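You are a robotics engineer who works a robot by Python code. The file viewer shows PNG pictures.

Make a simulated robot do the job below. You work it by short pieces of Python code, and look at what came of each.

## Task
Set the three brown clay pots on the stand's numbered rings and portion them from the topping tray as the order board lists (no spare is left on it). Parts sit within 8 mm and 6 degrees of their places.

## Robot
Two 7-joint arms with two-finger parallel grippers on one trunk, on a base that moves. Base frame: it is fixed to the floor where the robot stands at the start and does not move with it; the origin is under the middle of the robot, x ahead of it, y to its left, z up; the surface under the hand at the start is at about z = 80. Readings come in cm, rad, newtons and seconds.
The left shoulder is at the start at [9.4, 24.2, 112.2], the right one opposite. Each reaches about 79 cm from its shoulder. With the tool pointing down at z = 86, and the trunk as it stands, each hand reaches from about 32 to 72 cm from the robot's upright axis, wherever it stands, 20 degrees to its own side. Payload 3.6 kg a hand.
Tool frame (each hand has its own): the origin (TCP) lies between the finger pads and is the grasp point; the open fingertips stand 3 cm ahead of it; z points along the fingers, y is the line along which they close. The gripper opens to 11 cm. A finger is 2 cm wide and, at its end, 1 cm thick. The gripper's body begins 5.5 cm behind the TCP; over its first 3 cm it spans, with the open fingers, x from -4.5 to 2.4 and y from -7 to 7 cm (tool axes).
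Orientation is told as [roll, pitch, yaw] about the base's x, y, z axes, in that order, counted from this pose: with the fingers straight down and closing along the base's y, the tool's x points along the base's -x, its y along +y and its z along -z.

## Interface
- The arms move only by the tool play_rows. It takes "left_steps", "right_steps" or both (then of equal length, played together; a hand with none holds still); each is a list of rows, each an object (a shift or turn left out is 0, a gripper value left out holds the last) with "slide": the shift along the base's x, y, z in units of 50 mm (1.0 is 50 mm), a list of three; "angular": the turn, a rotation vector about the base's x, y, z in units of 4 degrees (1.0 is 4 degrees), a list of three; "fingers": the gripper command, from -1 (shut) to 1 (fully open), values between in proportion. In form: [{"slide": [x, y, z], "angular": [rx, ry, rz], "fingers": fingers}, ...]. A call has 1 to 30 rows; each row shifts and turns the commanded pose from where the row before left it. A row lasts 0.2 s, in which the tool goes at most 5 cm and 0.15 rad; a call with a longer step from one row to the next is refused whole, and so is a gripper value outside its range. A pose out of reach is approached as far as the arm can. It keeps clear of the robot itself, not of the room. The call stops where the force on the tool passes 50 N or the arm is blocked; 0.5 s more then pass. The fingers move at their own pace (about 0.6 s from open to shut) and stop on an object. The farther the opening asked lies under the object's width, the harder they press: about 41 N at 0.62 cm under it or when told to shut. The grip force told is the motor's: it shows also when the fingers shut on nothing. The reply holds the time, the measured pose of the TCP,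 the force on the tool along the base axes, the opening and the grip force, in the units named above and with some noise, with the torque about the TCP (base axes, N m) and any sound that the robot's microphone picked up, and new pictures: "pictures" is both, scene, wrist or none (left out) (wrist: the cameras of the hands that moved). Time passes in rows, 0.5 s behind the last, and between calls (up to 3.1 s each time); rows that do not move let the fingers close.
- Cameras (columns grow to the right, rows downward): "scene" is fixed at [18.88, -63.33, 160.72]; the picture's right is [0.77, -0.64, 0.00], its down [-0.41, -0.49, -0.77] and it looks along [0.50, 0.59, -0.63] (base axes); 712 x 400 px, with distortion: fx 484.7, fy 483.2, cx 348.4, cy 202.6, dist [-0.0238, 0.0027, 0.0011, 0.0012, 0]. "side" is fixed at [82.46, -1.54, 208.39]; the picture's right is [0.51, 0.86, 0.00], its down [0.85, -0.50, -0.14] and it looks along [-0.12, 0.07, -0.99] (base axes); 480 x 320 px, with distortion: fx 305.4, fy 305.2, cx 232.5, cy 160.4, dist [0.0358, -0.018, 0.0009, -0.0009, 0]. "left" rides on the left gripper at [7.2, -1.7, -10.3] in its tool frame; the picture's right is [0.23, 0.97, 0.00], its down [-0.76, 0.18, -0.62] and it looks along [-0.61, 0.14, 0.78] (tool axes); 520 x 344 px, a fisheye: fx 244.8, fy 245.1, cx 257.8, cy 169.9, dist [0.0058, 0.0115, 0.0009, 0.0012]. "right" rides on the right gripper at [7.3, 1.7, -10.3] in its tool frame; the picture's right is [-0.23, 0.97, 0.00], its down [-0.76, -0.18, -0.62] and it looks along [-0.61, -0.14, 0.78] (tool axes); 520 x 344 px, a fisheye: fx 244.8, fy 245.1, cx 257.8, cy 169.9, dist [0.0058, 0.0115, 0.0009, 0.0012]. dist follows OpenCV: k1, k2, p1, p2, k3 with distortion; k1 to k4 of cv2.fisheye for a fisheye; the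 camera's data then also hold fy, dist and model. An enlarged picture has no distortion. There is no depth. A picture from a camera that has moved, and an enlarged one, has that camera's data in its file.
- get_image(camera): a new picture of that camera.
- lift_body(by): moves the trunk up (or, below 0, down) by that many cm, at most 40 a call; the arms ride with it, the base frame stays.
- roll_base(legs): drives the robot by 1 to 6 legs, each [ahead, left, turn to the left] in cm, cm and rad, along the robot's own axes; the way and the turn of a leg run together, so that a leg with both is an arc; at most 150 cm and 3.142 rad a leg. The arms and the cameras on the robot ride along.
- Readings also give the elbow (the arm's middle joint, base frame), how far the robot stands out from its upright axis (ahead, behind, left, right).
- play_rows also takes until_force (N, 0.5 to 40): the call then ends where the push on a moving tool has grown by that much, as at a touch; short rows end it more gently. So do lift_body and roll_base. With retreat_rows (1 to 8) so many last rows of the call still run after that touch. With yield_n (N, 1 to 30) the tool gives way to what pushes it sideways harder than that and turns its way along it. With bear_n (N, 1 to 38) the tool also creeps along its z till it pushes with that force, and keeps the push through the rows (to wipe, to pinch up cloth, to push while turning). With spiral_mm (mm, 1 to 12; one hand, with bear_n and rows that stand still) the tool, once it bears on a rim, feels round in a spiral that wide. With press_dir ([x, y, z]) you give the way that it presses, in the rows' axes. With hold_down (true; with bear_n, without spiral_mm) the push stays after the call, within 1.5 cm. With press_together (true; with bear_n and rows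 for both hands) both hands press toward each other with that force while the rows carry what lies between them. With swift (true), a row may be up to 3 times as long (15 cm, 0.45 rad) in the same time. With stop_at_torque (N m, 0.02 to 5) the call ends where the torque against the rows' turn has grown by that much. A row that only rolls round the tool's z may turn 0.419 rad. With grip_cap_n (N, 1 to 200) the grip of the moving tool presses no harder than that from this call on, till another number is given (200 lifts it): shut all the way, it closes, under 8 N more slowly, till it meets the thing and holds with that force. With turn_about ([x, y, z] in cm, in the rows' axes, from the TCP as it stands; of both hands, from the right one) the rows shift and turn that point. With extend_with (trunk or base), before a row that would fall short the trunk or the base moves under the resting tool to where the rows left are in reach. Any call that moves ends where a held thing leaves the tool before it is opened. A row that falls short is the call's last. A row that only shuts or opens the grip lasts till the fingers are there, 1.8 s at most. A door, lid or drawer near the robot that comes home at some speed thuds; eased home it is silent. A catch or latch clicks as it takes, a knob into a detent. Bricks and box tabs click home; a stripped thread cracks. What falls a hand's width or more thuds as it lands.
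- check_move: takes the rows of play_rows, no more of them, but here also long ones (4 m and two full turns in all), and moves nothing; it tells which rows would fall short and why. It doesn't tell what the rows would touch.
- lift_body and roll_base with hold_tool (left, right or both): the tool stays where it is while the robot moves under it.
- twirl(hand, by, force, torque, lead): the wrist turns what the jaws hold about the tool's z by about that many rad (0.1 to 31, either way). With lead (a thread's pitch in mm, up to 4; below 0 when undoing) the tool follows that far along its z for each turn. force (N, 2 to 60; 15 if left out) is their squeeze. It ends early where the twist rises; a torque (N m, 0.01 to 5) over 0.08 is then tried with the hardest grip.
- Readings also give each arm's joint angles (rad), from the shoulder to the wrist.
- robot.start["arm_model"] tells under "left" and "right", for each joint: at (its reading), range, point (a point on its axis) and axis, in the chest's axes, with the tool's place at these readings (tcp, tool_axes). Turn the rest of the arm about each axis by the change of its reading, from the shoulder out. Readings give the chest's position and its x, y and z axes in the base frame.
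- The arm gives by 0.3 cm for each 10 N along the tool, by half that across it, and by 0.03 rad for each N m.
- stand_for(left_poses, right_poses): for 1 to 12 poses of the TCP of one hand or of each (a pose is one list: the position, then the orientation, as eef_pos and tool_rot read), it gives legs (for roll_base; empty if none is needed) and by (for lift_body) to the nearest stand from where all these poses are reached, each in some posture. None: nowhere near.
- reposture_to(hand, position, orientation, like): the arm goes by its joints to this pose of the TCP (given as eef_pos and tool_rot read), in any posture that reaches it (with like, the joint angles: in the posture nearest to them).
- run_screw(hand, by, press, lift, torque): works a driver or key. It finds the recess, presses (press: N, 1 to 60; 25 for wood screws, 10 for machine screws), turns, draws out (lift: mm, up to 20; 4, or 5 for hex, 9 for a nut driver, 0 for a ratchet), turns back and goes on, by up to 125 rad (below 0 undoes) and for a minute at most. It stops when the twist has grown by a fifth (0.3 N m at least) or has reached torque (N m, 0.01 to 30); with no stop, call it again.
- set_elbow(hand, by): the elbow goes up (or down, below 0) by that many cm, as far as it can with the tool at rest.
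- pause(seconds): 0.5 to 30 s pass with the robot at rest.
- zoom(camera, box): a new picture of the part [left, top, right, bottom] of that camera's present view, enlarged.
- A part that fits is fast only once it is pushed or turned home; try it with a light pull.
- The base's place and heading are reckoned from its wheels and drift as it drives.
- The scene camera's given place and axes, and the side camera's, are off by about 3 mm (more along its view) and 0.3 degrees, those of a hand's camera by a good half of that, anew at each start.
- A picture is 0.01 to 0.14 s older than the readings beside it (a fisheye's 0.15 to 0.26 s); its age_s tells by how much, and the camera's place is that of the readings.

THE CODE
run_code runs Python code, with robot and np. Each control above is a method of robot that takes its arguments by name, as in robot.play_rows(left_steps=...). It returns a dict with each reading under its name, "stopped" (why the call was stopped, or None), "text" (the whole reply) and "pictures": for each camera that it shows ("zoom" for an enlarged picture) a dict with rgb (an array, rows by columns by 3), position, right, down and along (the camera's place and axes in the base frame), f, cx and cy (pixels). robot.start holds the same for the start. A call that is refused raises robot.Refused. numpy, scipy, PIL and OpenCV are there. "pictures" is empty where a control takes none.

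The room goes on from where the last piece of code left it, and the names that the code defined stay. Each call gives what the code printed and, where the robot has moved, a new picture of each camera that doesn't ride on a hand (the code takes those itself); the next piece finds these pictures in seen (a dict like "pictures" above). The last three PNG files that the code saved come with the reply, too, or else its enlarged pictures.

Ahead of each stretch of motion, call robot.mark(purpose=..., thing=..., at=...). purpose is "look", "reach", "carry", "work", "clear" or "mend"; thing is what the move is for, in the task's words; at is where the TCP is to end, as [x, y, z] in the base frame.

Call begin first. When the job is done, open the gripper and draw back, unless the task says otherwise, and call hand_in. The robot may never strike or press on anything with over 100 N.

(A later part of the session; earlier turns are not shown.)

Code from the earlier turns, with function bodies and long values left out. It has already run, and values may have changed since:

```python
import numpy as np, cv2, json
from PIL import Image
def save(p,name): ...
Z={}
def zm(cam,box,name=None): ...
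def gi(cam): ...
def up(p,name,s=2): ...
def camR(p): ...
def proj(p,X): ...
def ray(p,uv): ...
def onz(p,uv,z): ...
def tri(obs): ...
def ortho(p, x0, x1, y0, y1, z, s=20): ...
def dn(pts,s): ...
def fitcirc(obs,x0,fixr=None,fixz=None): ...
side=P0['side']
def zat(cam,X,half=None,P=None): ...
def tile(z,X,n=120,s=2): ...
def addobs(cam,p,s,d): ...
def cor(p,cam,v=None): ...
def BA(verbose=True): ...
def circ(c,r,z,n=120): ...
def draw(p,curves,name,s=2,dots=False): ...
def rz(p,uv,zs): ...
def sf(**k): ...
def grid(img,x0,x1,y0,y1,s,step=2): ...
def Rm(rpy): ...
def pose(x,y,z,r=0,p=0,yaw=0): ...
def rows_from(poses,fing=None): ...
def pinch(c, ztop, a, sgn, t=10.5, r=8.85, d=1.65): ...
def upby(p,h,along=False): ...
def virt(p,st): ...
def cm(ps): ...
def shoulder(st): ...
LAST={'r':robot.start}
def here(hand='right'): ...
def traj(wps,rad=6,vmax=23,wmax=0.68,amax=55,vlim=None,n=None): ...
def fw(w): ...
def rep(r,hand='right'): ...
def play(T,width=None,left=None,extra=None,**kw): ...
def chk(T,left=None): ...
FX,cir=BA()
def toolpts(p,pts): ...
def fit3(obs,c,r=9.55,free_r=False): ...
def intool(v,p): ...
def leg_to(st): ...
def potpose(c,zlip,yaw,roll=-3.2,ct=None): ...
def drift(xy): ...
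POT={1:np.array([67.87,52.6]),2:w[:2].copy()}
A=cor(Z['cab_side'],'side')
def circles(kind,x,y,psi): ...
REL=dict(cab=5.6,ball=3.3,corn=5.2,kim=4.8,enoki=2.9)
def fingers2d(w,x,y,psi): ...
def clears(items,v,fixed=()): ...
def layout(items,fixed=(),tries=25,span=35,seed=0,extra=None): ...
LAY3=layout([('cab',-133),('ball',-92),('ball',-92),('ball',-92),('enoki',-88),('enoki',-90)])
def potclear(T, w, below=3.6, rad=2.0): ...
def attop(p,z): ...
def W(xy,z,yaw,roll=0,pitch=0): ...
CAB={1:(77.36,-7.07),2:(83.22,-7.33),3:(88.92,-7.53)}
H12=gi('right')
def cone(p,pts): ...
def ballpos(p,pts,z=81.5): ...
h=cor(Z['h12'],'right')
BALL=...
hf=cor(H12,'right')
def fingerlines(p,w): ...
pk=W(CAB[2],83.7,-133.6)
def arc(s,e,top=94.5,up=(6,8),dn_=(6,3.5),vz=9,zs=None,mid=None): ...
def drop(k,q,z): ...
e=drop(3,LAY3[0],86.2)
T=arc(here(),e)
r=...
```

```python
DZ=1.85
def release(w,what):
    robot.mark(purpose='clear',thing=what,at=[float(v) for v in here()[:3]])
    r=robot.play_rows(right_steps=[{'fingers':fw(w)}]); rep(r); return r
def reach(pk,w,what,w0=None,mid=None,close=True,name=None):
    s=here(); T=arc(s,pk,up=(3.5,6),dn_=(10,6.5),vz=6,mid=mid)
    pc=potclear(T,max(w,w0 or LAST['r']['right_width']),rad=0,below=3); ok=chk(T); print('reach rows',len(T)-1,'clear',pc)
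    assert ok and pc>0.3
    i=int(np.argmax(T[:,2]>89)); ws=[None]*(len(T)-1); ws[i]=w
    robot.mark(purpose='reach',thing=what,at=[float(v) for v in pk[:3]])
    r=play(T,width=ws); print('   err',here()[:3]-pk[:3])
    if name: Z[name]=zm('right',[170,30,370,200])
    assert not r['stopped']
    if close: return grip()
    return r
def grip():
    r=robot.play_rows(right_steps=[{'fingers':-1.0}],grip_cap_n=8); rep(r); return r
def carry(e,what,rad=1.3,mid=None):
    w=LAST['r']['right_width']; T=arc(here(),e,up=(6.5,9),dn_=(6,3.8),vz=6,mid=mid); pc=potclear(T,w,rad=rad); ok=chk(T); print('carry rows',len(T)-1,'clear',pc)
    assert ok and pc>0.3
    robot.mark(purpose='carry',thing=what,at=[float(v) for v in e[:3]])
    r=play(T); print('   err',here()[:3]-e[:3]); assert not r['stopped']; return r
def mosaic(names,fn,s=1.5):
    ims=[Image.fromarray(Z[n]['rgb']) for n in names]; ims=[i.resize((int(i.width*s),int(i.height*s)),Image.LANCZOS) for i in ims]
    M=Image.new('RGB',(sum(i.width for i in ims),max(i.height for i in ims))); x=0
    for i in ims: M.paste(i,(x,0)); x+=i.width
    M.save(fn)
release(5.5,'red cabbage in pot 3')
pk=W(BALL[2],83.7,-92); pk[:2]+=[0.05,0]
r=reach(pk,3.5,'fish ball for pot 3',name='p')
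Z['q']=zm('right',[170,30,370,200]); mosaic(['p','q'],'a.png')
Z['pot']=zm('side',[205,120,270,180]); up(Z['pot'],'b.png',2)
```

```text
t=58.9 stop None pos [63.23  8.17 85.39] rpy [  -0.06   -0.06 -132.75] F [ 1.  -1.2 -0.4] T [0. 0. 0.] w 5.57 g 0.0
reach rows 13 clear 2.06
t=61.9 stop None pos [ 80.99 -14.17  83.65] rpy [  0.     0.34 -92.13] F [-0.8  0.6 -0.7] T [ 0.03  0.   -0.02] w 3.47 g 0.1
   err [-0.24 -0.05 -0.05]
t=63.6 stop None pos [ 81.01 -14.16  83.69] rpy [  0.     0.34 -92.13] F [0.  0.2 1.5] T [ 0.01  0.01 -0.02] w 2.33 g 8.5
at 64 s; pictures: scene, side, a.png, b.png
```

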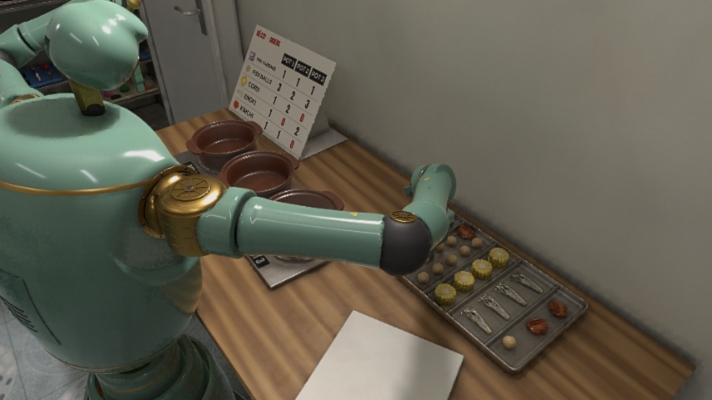

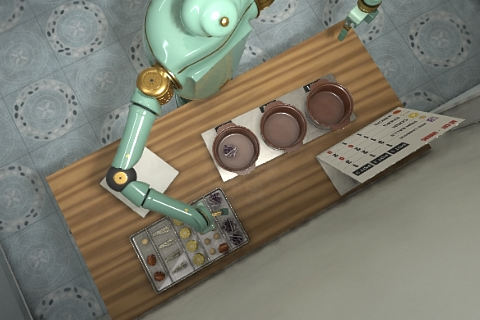

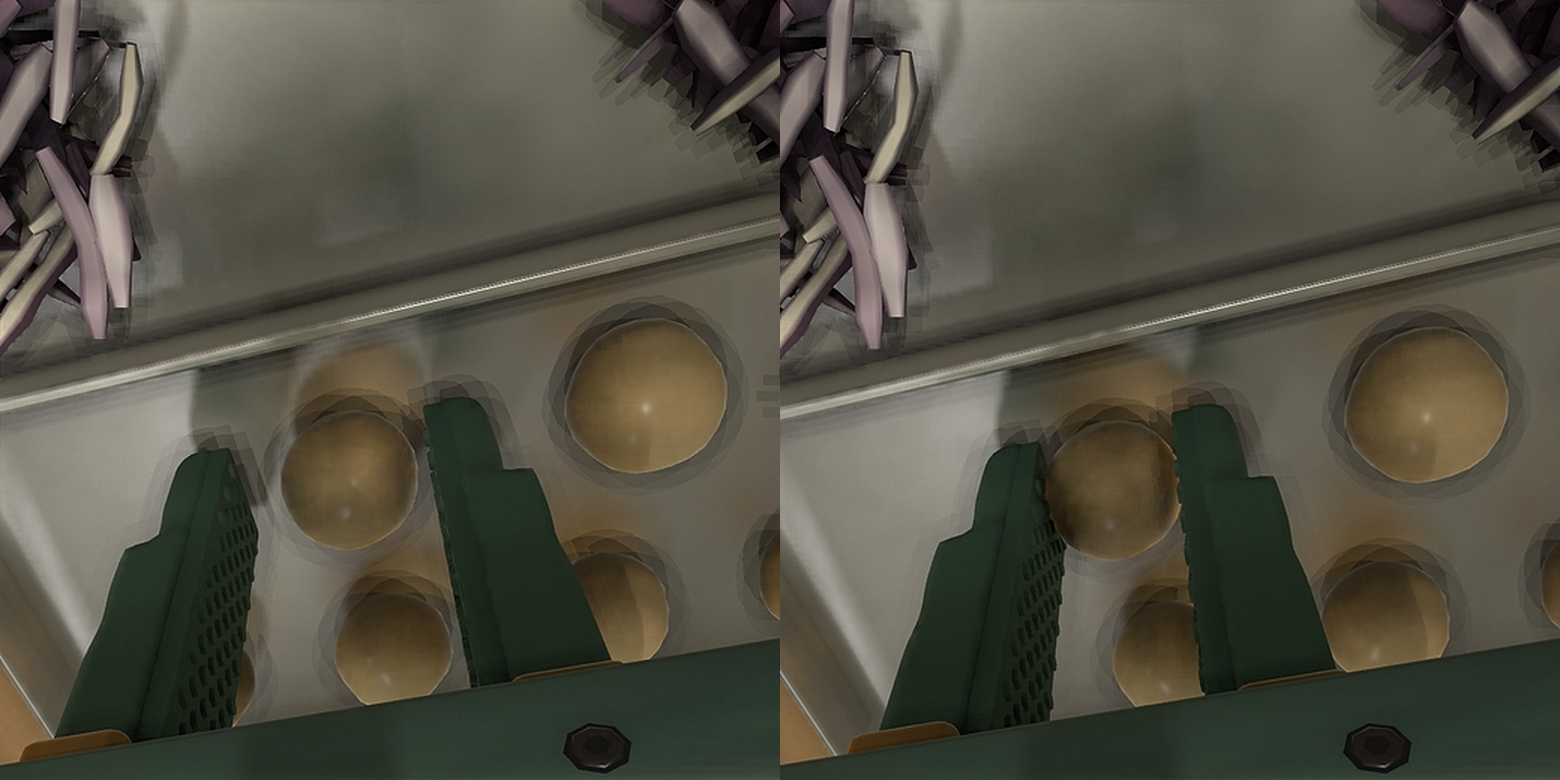

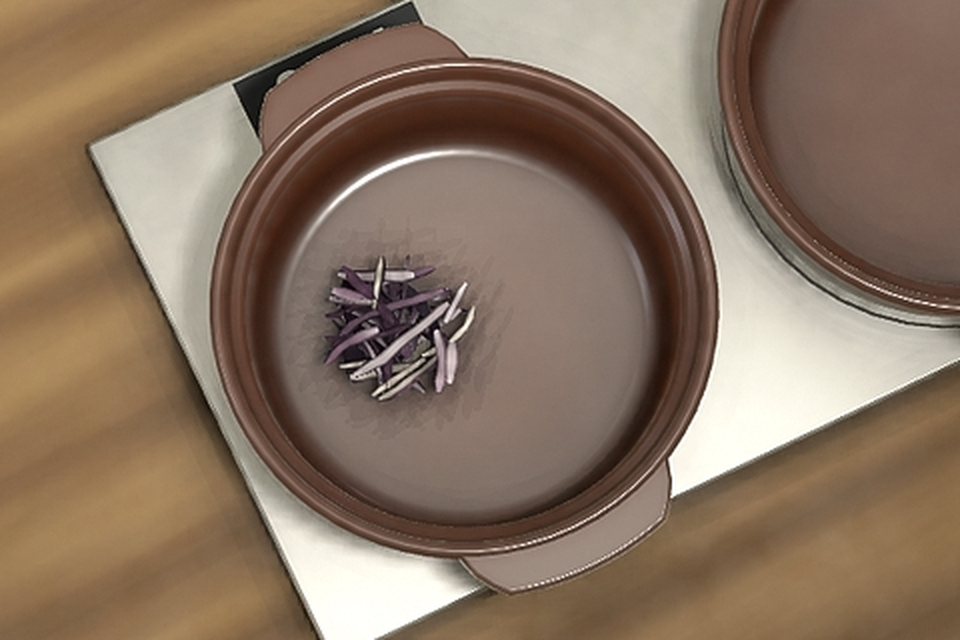

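```python
# keep track of the commanded pose, so that reading errors at the start of a move are not carried along
CMD={'p':None,'b':[]}
def start():
    if CMD['p'] is None: CMD['p']=here(); CMD['b']=[np.zeros(6)]
    b=np.mean(CMD['b'][-6:],0); CMD['p']=CMD['p']+b; CMD['b']=[x-b for x in CMD['b']]
    if np.linalg.norm((CMD['p']-here())[:3])>0.4: CMD['p']=here(); CMD['b']=[np.zeros(6)]
    return CMD['p'].copy()
def done(T,r):
    if r['stopped']: CMD['p']=None
    else: CMD['p']=T[-1].copy(); CMD['b'].append(here()-T[-1])
def reach(pk,w,what,mid=None,close=True,name='p'):
    s=start(); T=arc(s,pk,up=(3.5,6),dn_=(10,6.5),vz=6,mid=mid)
    pc=potclear(T,max(w,LAST['r']['right_width']),rad=0,below=3); ok=chk(T); print('reach rows',len(T)-1,'clear',pc)
    assert ok and pc>0.3
    i=int(np.argmax(T[:,2]>90)); ws=[None]*(len(T)-1); ws[i]=w
    robot.mark(purpose='reach',thing=what,at=[float(v) for v in pk[:3]])
    r=play(T,width=ws); done(T,r); print('   err',here()[:3]-pk[:3])
    if name: Z[name]=zm('right',[170,30,370,200])
    assert not r['stopped'] and np.linalg.norm(r['right_contact_force'])<3.5
    if close: return grip()
    return r
def carry(e,what,rad=1.3,mid=None):
    w=LAST['r']['right_width']; T=arc(start(),e,up=(6.5,9),dn_=(6,3.8),vz=6,mid=mid); pc=potclear(T,w,rad=rad); ok=chk(T); print('carry rows',len(T)-1,'clear',pc)
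    assert ok and pc>0.3
    robot.mark(purpose='carry',thing=what,at=[float(v) for v in e[:3]])
    r=play(T); done(T,r); print('   err',here()[:3]-e[:3]); Z['d']=zm('right',[130,10,400,200])
    assert not r['stopped'] and abs(r['right_width']-w)<0.25; return r
def look(k,fn='b.png'):
    uv=proj(side,np.r_[POT[k],84])[0]; Z['pot']=zm('side',[float(round(v)) for v in (uv[0]-32,uv[1]-28,uv[0]+32,uv[1]+28)])
    c=POT[k]; grid(ortho(cor(Z['pot'],'side'),c[0]-10,c[0]+10,c[1]-10,c[1]+10,83,32),-10,10,-10,10,32).save(fn)
carry(drop(3,LAY3[1],83.7+DZ),'fish ball into pot 3')
release(3.3,'fish ball in pot 3')
pk=W(BALL[3],83.7,-92); pk[:2]+=[0.08,0]
r=reach(pk,3.4,'fish ball for pot 3')
Z['q']=zm('right',[170,30,370,200]); mosaic(['d','p','q'],'a.png',1); look(3)
```

```text
carry rows 12 clear 0.45
t=66.4 stop None pos [66.81  5.4  85.46] rpy [ -0.23   0.11 -60.73] F [-0.2 -0.1  0.6] T [-0.02  0.01  0.02] w 2.33 g 8.0
   err [ 0.07 -0.   -0.09]
t=66.9 stop None pos [66.87  5.38 85.67] rpy [ -0.23   0.11 -60.73] F [ 0.2 -0.1 -0.2] T [ 0.   -0.01  0.  ] w 3.34 g 0.1
reach rows 13 clear 0.5
t=69.9 stop None pos [ 81.2  -18.2   83.81] rpy [  0.46   0.11 -91.73] F [-0.2 -0.2  0.2] T [ 0.01  0.01 -0.02] w 3.34 g 0.1
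   err [0.06 0.07 0.11]
t=71.1 stop None pos [ 81.18 -18.4   83.76] rpy [  0.17  -0.06 -92.07] F [-0.1  0.4  0.1] T [ 0.01 -0.01  0.01] w 2.16 g 6.4
at 71 s; pictures: scene, side, a.png, b.png
```

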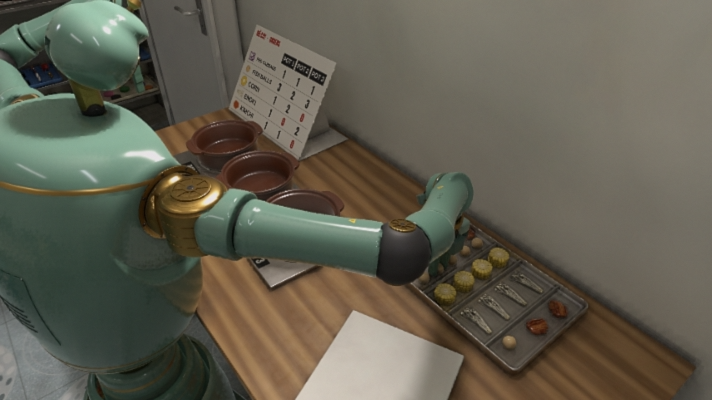

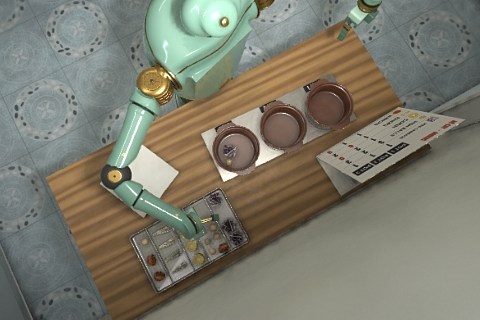

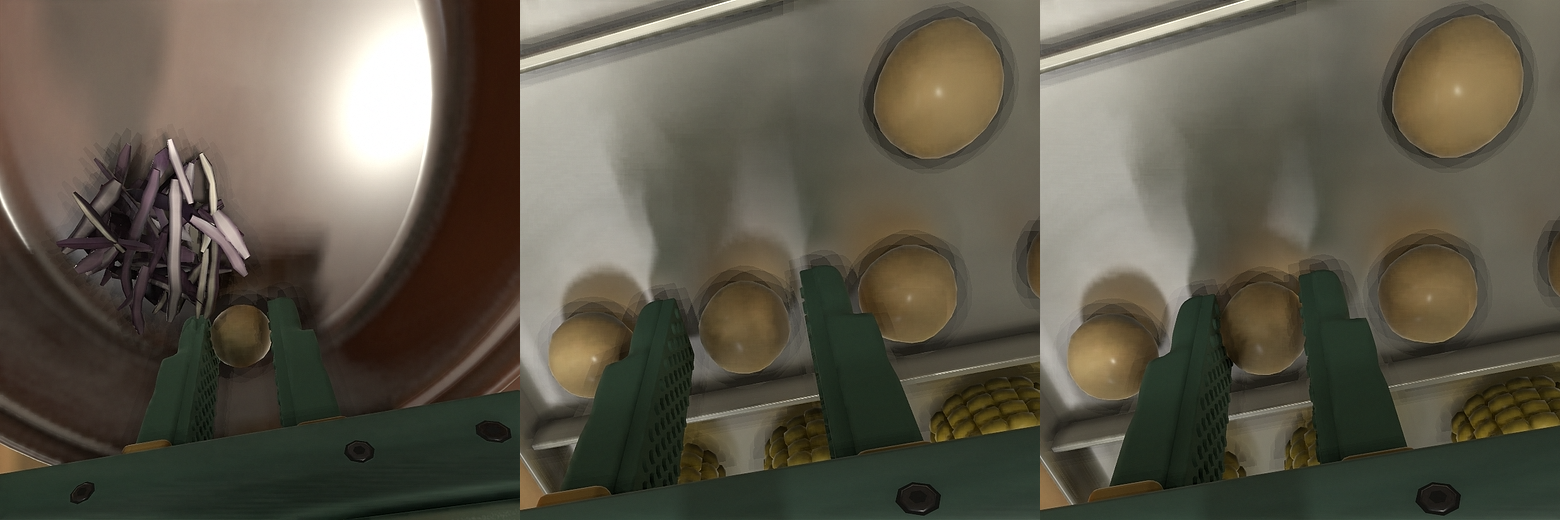

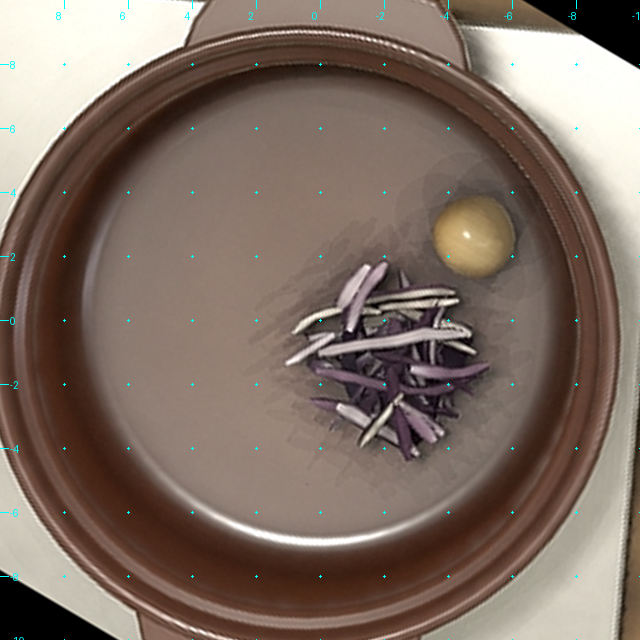

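```python
carry(drop(3,LAY3[2],83.75+DZ),'fish ball into pot 3')
release(3.3,'fish ball in pot 3')
pk=W(BALL[1],83.75,-92); pk[:2]+=[0.17,0]
r=reach(pk,3.3,'fish ball for pot 3')
Z['q']=zm('right',[170,30,370,200]); mosaic(['d','p','q'],'a.png',1); look(3)
```

```text
carry rows 15 clear 1.03
t=74.5 stop None pos [65.14 15.45 85.64] rpy [  -0.17   -0.11 -100.1 ] F [-1.7 -1.2  4.4] T [0.   0.03 0.  ] w 2.16 g 6.9
   err [ 0.05 -0.06  0.04]
t=76.1 stop None pos [65.32 15.6  85.61] rpy [  -0.17   -0.11 -100.1 ] F [ 0.  -0.2  1.6] T [0.   0.01 0.01] w 3.28 g 0.1
reach rows 15 clear 0.86
t=79.5 stop None pos [ 76.88 -18.17  83.62] rpy [  0.06   0.17 -91.9 ] F [-0.3 -0.5 -0.7] T [ 0.   -0.01  0.  ] w 3.28 g 0.0
   err [ 0.03 -0.05 -0.13]
t=80.7 stop None pos [ 76.78 -18.09  83.76] rpy [  0.06   0.06 -91.9 ] F [0.2 0.  1.7] T [-0.02 -0.01  0.  ] w 2.34 g 8.5
at 81 s; pictures: scene, side, a.png, b.png
```

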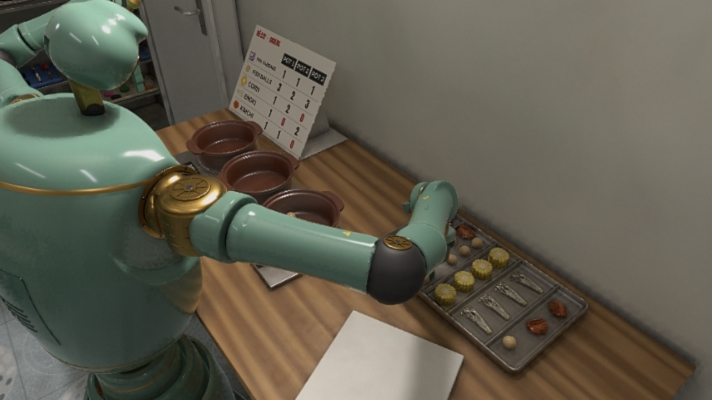

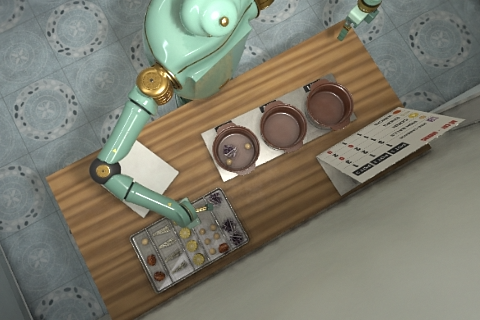

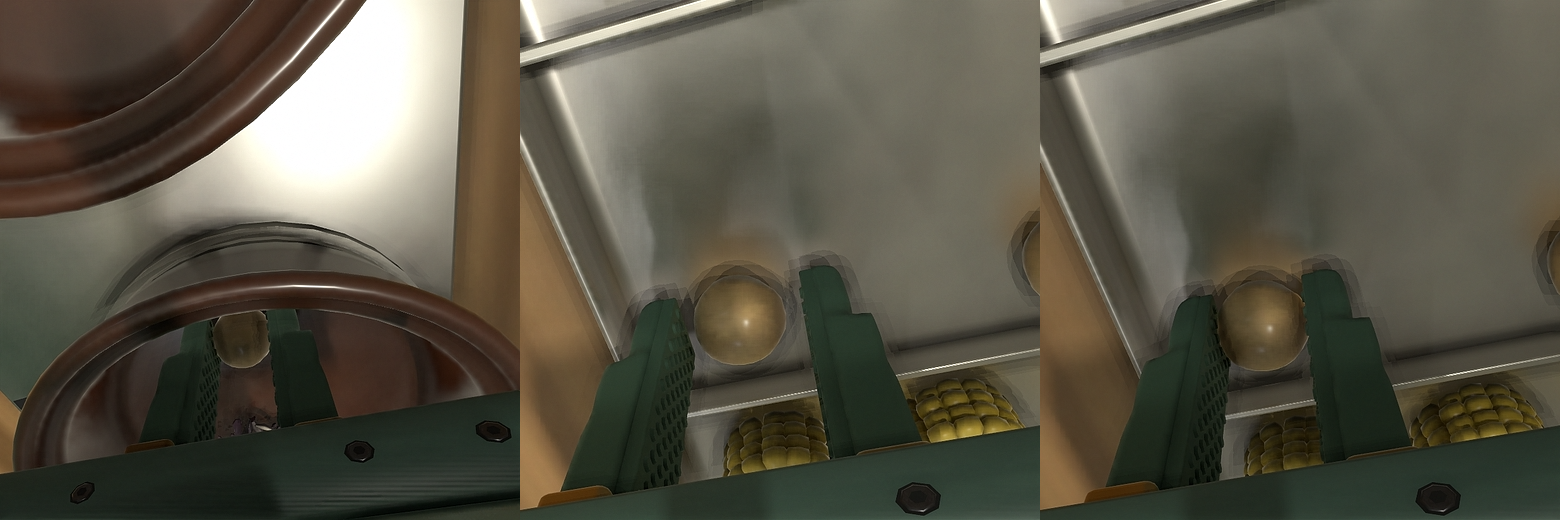

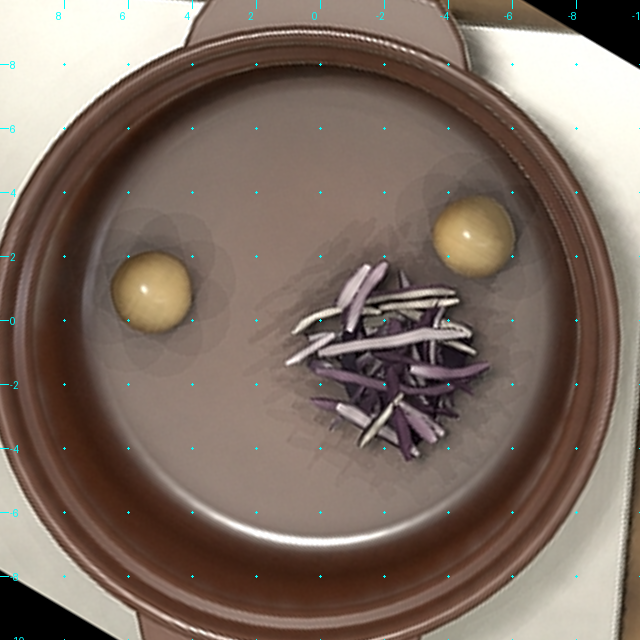

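```python
DZ=2.0
ENO={1:((77.1,-32.5),-95.7),2:((82.45,-32.65),-92),3:((87.88,-32.85),-88.8)}
carry(drop(3,LAY3[3],83.72+DZ),'fish ball into pot 3')
release(3.3,'fish ball in pot 3')
pk=W(ENO[1][0],83.62,ENO[1][1]); pk[:2]+=[0.08,0]
r=reach(pk,3.6,'enoki for pot 3')
Z['q']=zm('right',[170,30,370,200]); mosaic(['d','p','q'],'a.png',1); look(3)
```

```text
carry rows 14 clear 2.55
t=83.9 stop None pos [65.3  12.52 85.72] rpy [  0.06   0.06 -91.9 ] F [-0.4 -1.  -0.1] T [0.01 0.03 0.01] w 2.34 g 9.2
   err [0.01 0.04 0.  ]
t=84.4 stop None pos [65.34 12.54 85.77] rpy [  0.06   0.06 -91.9 ] F [0.6 0.  0. ] T [ 0.02  0.03 -0.01] w 3.35 g 0.0
reach rows 17 clear 2.66
t=88.3 stop None pos [ 76.82 -32.68  83.56] rpy [  0.11  -0.29 -95.51] F [ 0.  -0.5  0.8] T [-0.01 -0.01  0.01] w 3.62 g 0.1
   err [-0.05  0.06 -0.06]
t=90.2 stop None pos [ 76.91 -32.81  83.71] rpy [  0.11   0.06 -95.45] F [ 0.  -0.3  0.4] T [-0.01  0.01 -0.03] w 1.48 g 7.6
at 90 s; pictures: scene, side, a.png, b.png
```

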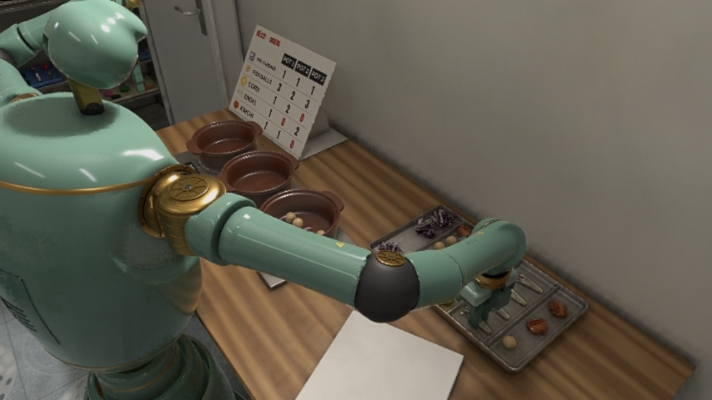

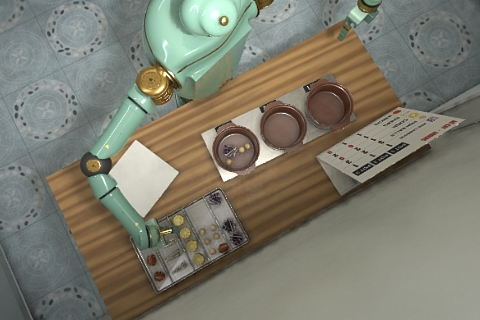

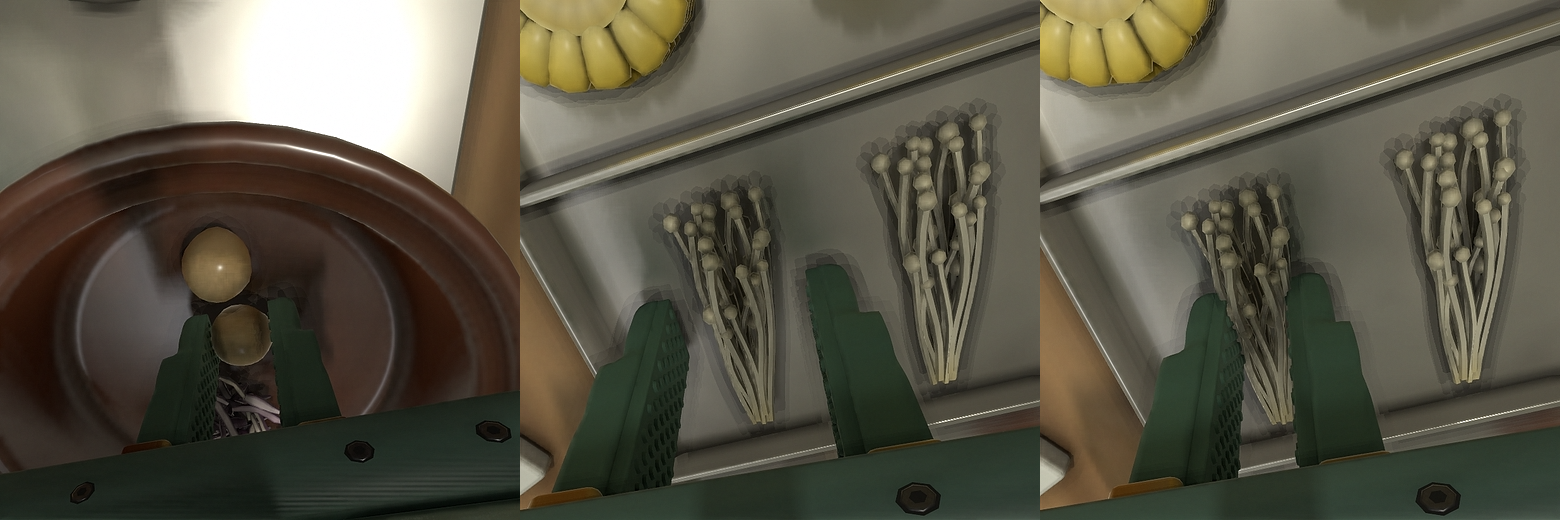

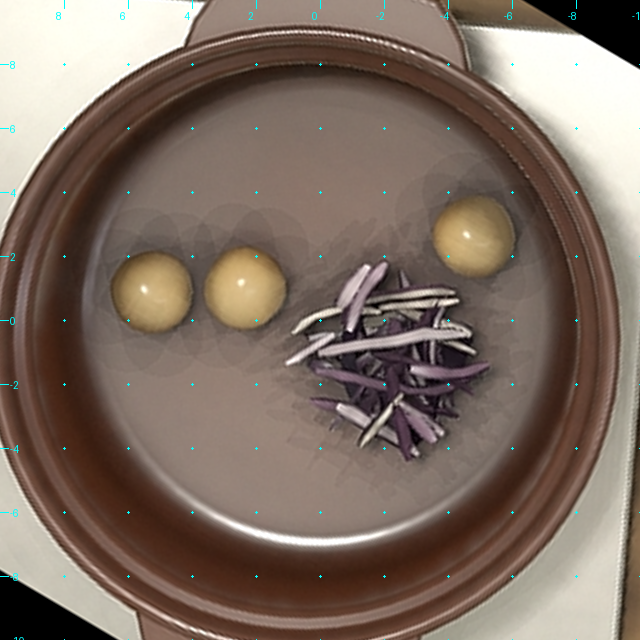

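```python
def potclear(T,w,below=3.5,rad=2.0):
    best=9; long_=rad=='enoki'; rr=1.0 if long_ else rad
    Td=np.array([np.interp(np.linspace(0,len(T)-1,len(T)*6),np.arange(len(T)),T[:,k]) for k in range(6)]).T
    pts=[[a,b,3] for a in(-1,1) for b in(-w/2-1,w/2+1)]+[[rr*np.cos(t),rr*np.sin(t),below] for t in np.linspace(0,6.28,9)]+[[a,b,-5.5] for a in(-4.5,2.4) for b in(-7,0,7)]
    if long_: pts+=[[a,b,below] for a in(-3.6,3.6) for b in(-.8,.8)]
    for p in Td:
        Q=toolpts(p,pts)
        for k,c in POT.items():
            d=Q[:,:2]-c-drift(c); r=np.hypot(d[:,0],d[:,1]); ang=np.abs(np.degrees(np.arctan((d[:,1]/np.where(abs(d[:,0])<1e-6,1e-6,d[:,0]))))+5)
            ro=np.where(ang<24,11.2,9.6); ri=7.6+0.6*np.clip((Q[:,2]-82)/6,0,1)
            dr=np.maximum(np.maximum(ri-r,r-ro),0); dz=np.maximum(Q[:,2]-88.35,0); best=min(best,np.hypot(dr,dz).min())
    return round(float(best),2)
carry(drop(3,LAY3[4],83.65+DZ),'enoki into pot 3',rad='enoki')
release(2.6,'enoki in pot 3')
pk=W(ENO[2][0],83.62,ENO[2][1]); pk[:2]+=[0.05,0]
r=reach(pk,3.6,'enoki for pot 3')
Z['q']=zm('right',[170,30,370,200]); mosaic(['d','p','q'],'a.png',1); look(3)
```

```text
carry rows 18 clear 0.72
t=94.3 stop None pos [61.02 13.28 85.6 ] rpy [   0.11    0.   -117.  ] F [0.5 0.3 0.4] T [ 0.   -0.01  0.01] w 1.48 g 7.3
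   err [ 0.01  0.14 -0.05]
t=94.8 stop None pos [61.   13.23 85.71] rpy [   0.    0. -117.] F [-0.2 -0.1 -0.1] T [0.   0.03 0.02] w 2.54 g 0.1
reach rows 18 clear 0.38
t=98.8 stop None pos [ 82.27 -32.78  83.67] rpy [ -0.11   0.06 -91.96] F [-0.7 -0.8  0.3] T [ 0.    0.04 -0.01] w 3.58 g 0.1
   err [0.08 0.14 0.05]
t=100.9 stop None pos [ 82.25 -32.81  83.65] rpy [ -0.17  -0.11 -92.02] F [-0.4  0.2  0.7] T [-0.02 -0.01 -0.02] w 1.46 g 9.4
at 101 s; pictures: scene, side, a.png, b.png
```

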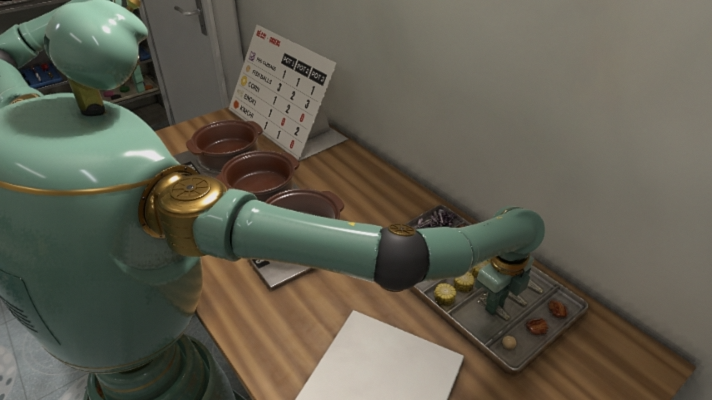

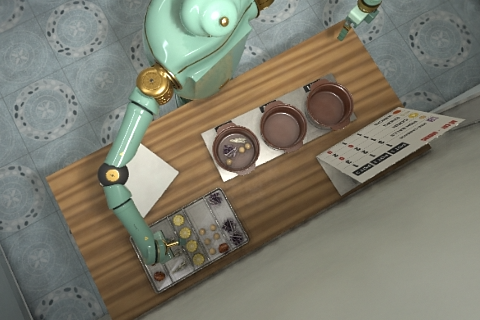

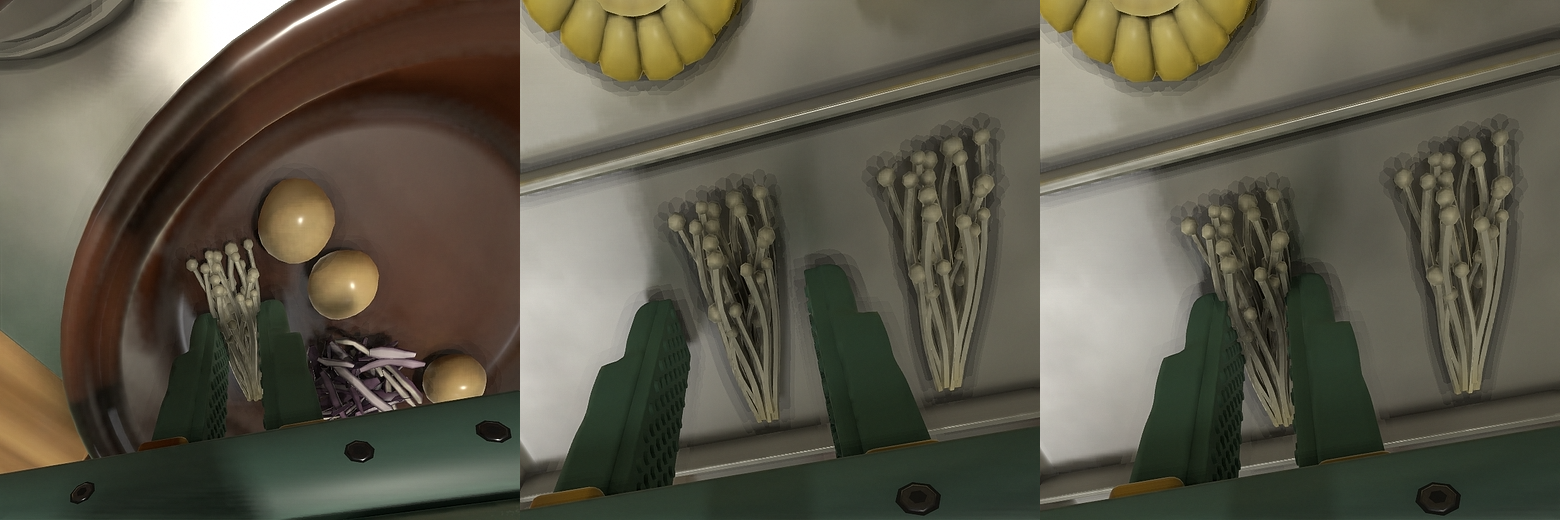

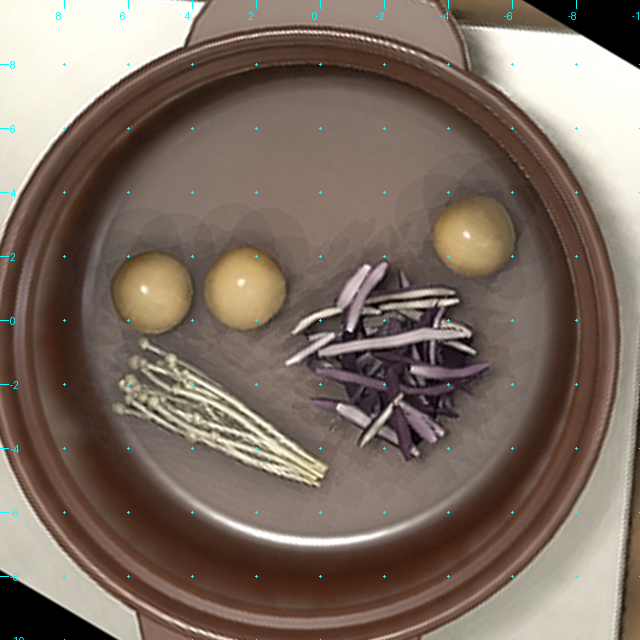

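```python
carry(drop(3,LAY3[5],83.65+DZ),'enoki into pot 3',rad='enoki')
REL.update(cab=5.4,corn=5.1,kim=5.1,enoki=2.6)
def circles(kind,x,y,psi):
    t=np.array([np.cos(psi),np.sin(psi)])
    if kind=='enoki': return [(x+t[0]*s,y+t[1]*s,r) for s,r in [(-2.6,1.15),(-1.2,1.05),(0,1.0),(1.2,0.9),(2.7,0.85)]]
    return [(x,y,dict(cab=2.5,ball=1.28,corn=2.22,kim=2.15)[kind])]
LAY2=layout([('cab',-139),('ball',-70),('ball',-95),('corn',-130),('corn',-135),('kim',-120)],tries=50,span=40)
def reach_soft(pk,w,what,name='p',h=2.4):
    hv=upby(pk,h); s=start(); T=arc(s,hv,up=(3.2,5),dn_=(10,5.5),vz=8)
    pc=potclear(T,max(w,LAST['r']['right_width']),rad=0,below=3); ok=chk(np.r_[T,[pk]]); print('reach rows',len(T)-1,'clear',pc)
    assert ok and pc>0.3
    i=int(np.argmax(T[:,2]>91.5)); ws=[None]*(len(T)-1); ws[i]=w
    robot.mark(purpose='reach',thing=what,at=[float(v) for v in pk[:3]])
    r=play(T,width=ws); done(T,r); Z['o']=zm('right',[170,30,370,200]); assert not r['stopped']
    T=traj([start(),pk],vmax=2.5,amax=30); r=play(T,until_force=4); done(T,r); print('   err',here()[:3]-pk[:3])
    Z[name]=zm('right',[170,30,370,200])
    if not r['stopped']: return grip()
    return r
```

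```text
carry rows 17 clear 1.06
t=104.8 stop None pos [68.49 10.17 85.75] rpy [  0.06   0.23 -84.34] F [-0.6 -0.8 -0.1] T [-0.01 -0.02  0.  ] w 1.46 g 10.3
   err [0.06 0.04 0.1 ]
clearance 0.6
cab [-0.25  4.17] -99
ball [ 2.01 -2.48] -70
ball [-0.19 -0.21] -71
corn [4.45 0.82] -170
corn [-4.21  0.62] -175
kim [-1.57 -4.32] -110
at 105 s; pictures: scene, side, 226_zoom.png
```

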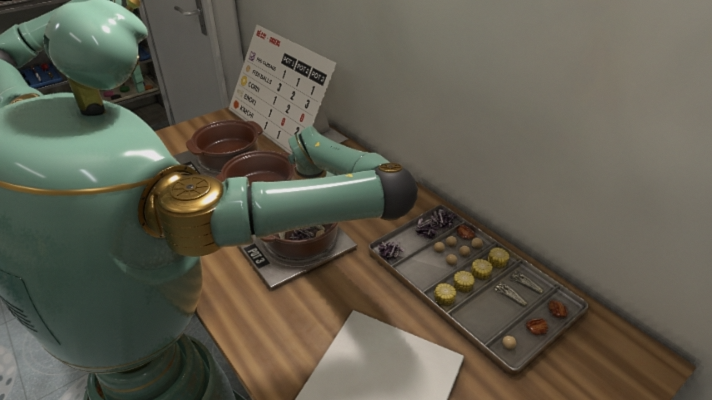

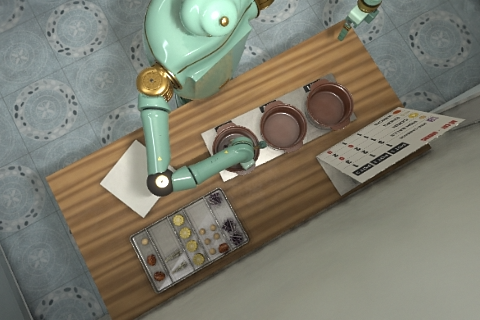

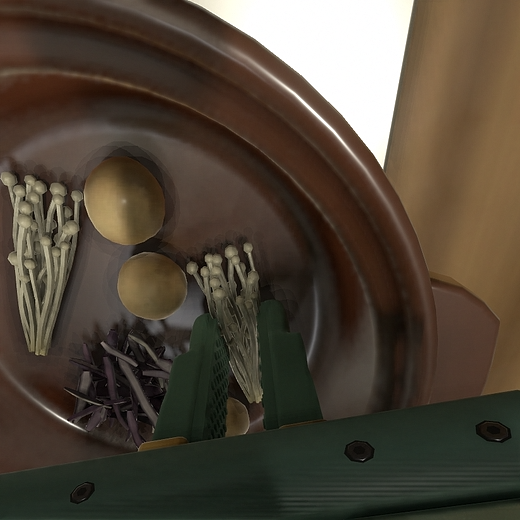

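```python
release(2.6,'enoki in pot 3')
pk=W(CAB[1],83.9,-139.6); pk[:2]+=[0.05,0]
r=reach_soft(pk,5.4,'red cabbage for pot 2')
Z['q']=zm('right',[170,30,370,200]); mosaic(['o','p','q'],'a.png',1); look(3)
```

```text
t=105.5 stop None pos [68.35 10.14 85.82] rpy [  0.06   0.11 -84.34] F [ 0.1  0.5 -0.5] T [-0.01 -0.02  0.01] w 2.55 g 0.1
reach rows 13 clear 0.0
Traceback (most recent call last):
  File "code50", line 4, in <module>
    r=reach_soft(pk,5.4,'red cabbage for pot 2')
  File "code49", line 12, in reach_soft
    assert ok and pc>0.3
           ^^^^^^^^^^^^^
AssertionError
at 106 s; pictures: scene, side
```

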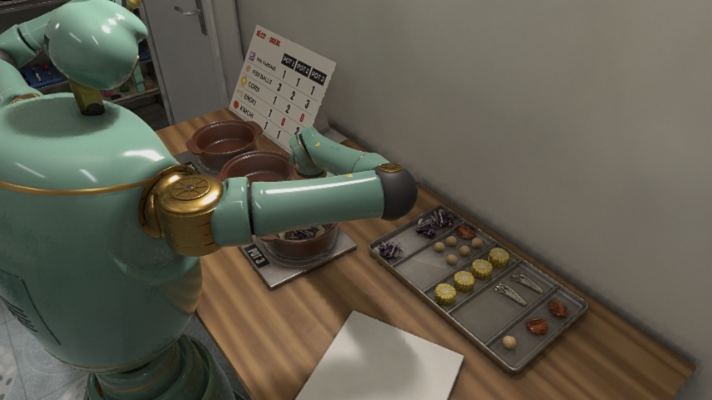

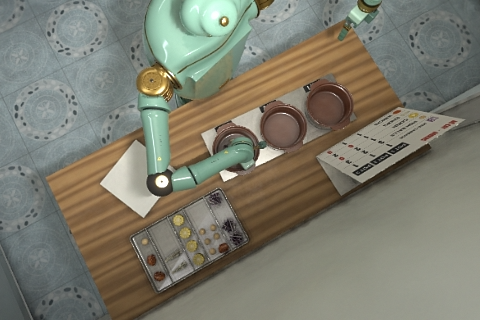

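```python
def reach_to(tgt,pk,w,what,dn_,vz,mid=None):
    T=arc(start(),tgt,up=(3.2,5.5),dn_=dn_,vz=vz,mid=mid); i=int(np.argmax(T[:,2]>91.8))
    pc=min(potclear(T[:i+1],LAST['r']['right_width'],rad=0,below=3),potclear(T[i:],max(w,LAST['r']['right_width']),rad=0,below=3))
    ok=chk(T if tgt is pk else np.r_[T,[pk]]); print('reach rows',len(T)-1,'clear',pc); assert ok and pc>0.3
    ws=[None]*(len(T)-1); ws[i]=w
    robot.mark(purpose='reach',thing=what,at=[float(v) for v in pk[:3]])
    r=play(T,width=ws); done(T,r); assert not r['stopped']; return r
def reach(pk,w,what,mid=None,close=True):
    r=reach_to(pk,pk,w,what,(10,6.5),6,mid); print('   err',here()[:3]-pk[:3]); Z['p']=zm('right',[170,30,370,200])
    assert np.linalg.norm(r['right_contact_force'])<3.5
    return grip() if close else r
def settle(pk,close=True):
    T=traj([start(),pk],vmax=2.5,amax=30); r=play(T,until_force=4); done(T,r); print('   err',here()[:3]-pk[:3]); Z['p']=zm('right',[170,30,370,200])
    return grip() if (close and not r['stopped']) else r
def reach_soft(pk,w,what,h=2.2,mid=None):
    reach_to(upby(pk,h),pk,w,what,(10,5.5),8,mid); Z['o']=zm('right',[170,30,370,200]); return settle(pk)
r=reach_soft(pk,5.4,'red cabbage for pot 2')
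Z['q']=zm('right',[170,30,370,200]); mosaic(['o','p','q'],'a.png',1); look(3)
```

```text
reach rows 13 clear 0.93
t=108.4 stop None pos [77.33 -7.21 86.22] rpy [   0.17   -0.29 -139.63] F [-0.1 -0.7  0.7] T [-0.02 -0.03  0.01] w 5.35 g 0.0
t=109.9 stop None pos [77.19 -7.25 83.98] rpy [   0.17   -0.17 -139.63] F [0.9 0.4 0.5] T [0. 0. 0.] w 5.35 g 0.1
   err [-0.07  0.06  0.08]
t=110.9 stop None pos [77.2  -7.24 83.99] rpy [   0.17   -0.29 -139.52] F [-0.4 -0.2  1. ] T [-0.02  0.    0.02] w 4.54 g 6.9
at 111 s; pictures: scene, side, a.png, b.png
```

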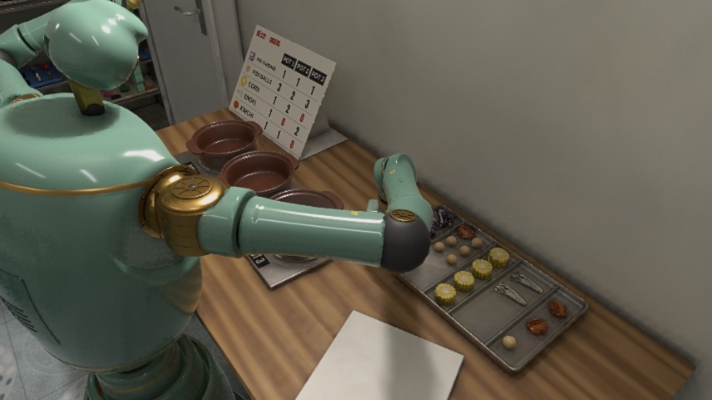

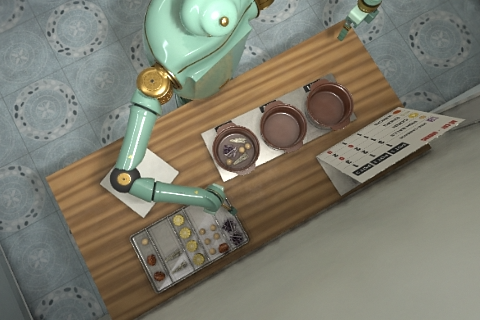

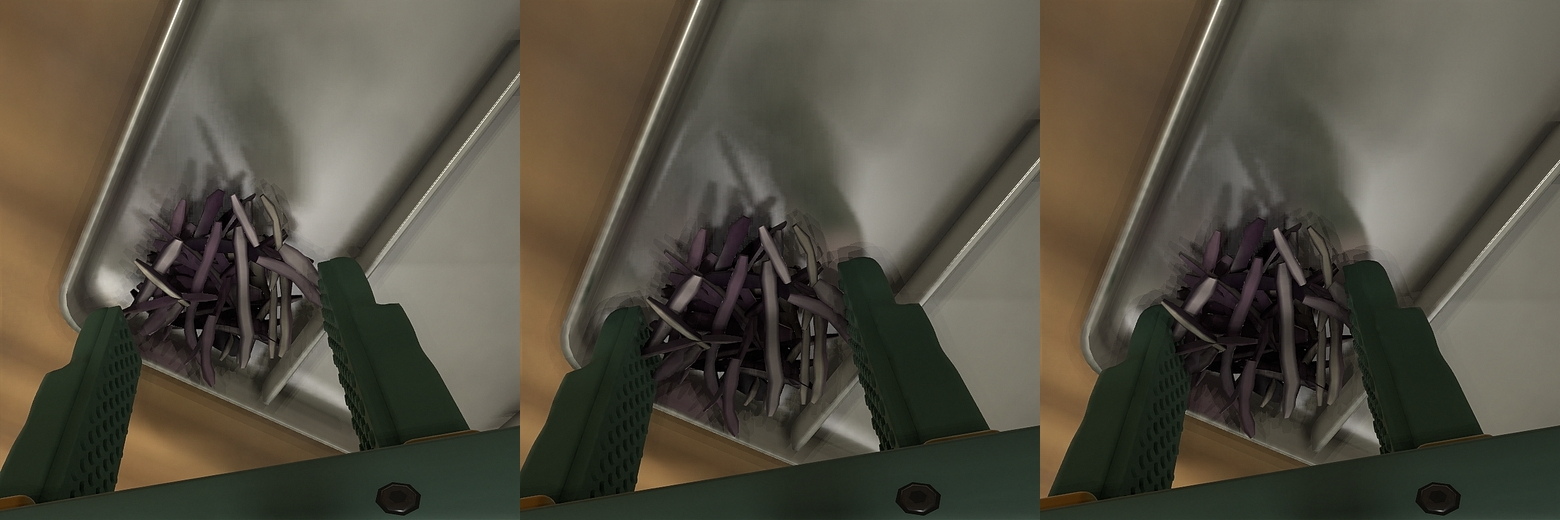

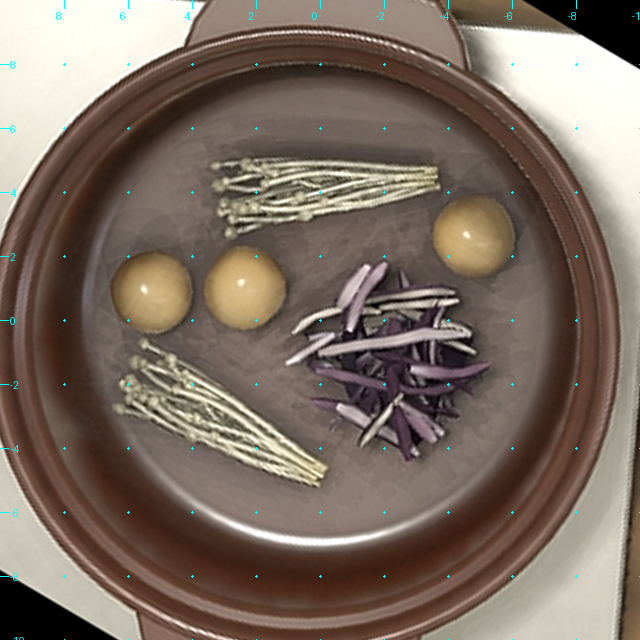

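```python
carry(drop(2,LAY2[0],83.95+DZ),'red cabbage into pot 2',rad=2.4)
release(5.4,'red cabbage in pot 2')
pk=W(BALL[6],83.75,-52); pk[:2]+=[0.03,0]
r=reach_soft(pk,3.2,'fish ball for pot 2')
Z['q']=zm('right',[170,30,370,200]); mosaic(['o','p','q'],'a.png',1); look(2)
```

```text
carry rows 17 clear 1.1
t=114.7 stop None pos [65.93 35.51 85.92] rpy [  0.    -0.23 -99.12] F [0.4 1.1 0.2] T [0.01 0.01 0.01] w 4.54 g 7.0
   err [-0.02 -0.   -0.03]
t=115.3 stop None pos [65.89 35.48 85.97] rpy [ -0.06  -0.23 -99.12] F [ 0.  -0.1 -0.3] T [-0.02  0.03 -0.02] w 5.47 g 0.0
reach rows 18 clear 0.83
t=119.4 stop None pos [ 89.93 -14.69  85.77] rpy [ -0.11   0.17 -52.08] F [ 0.  -0.7 -0.6] T [ 0.01  0.   -0.02] w 3.17 g 0.0
t=120.9 stop None pos [ 90.02 -14.44  83.79] rpy [ -0.11   0.17 -52.08] F [ 1.2  0.4 -0.3] T [ 0.04 -0.02  0.02] w 3.17 g 0.0
   err [-0.03 -0.04  0.04]
t=121.9 stop None pos [ 89.99 -14.5   83.87] rpy [  0.23  -0.06 -52.02] F [-1.  -0.8  1.2] T [ 0.01 -0.01  0.01] w 2.34 g 9.7
at 122 s; pictures: scene, side, a.png, b.png
```

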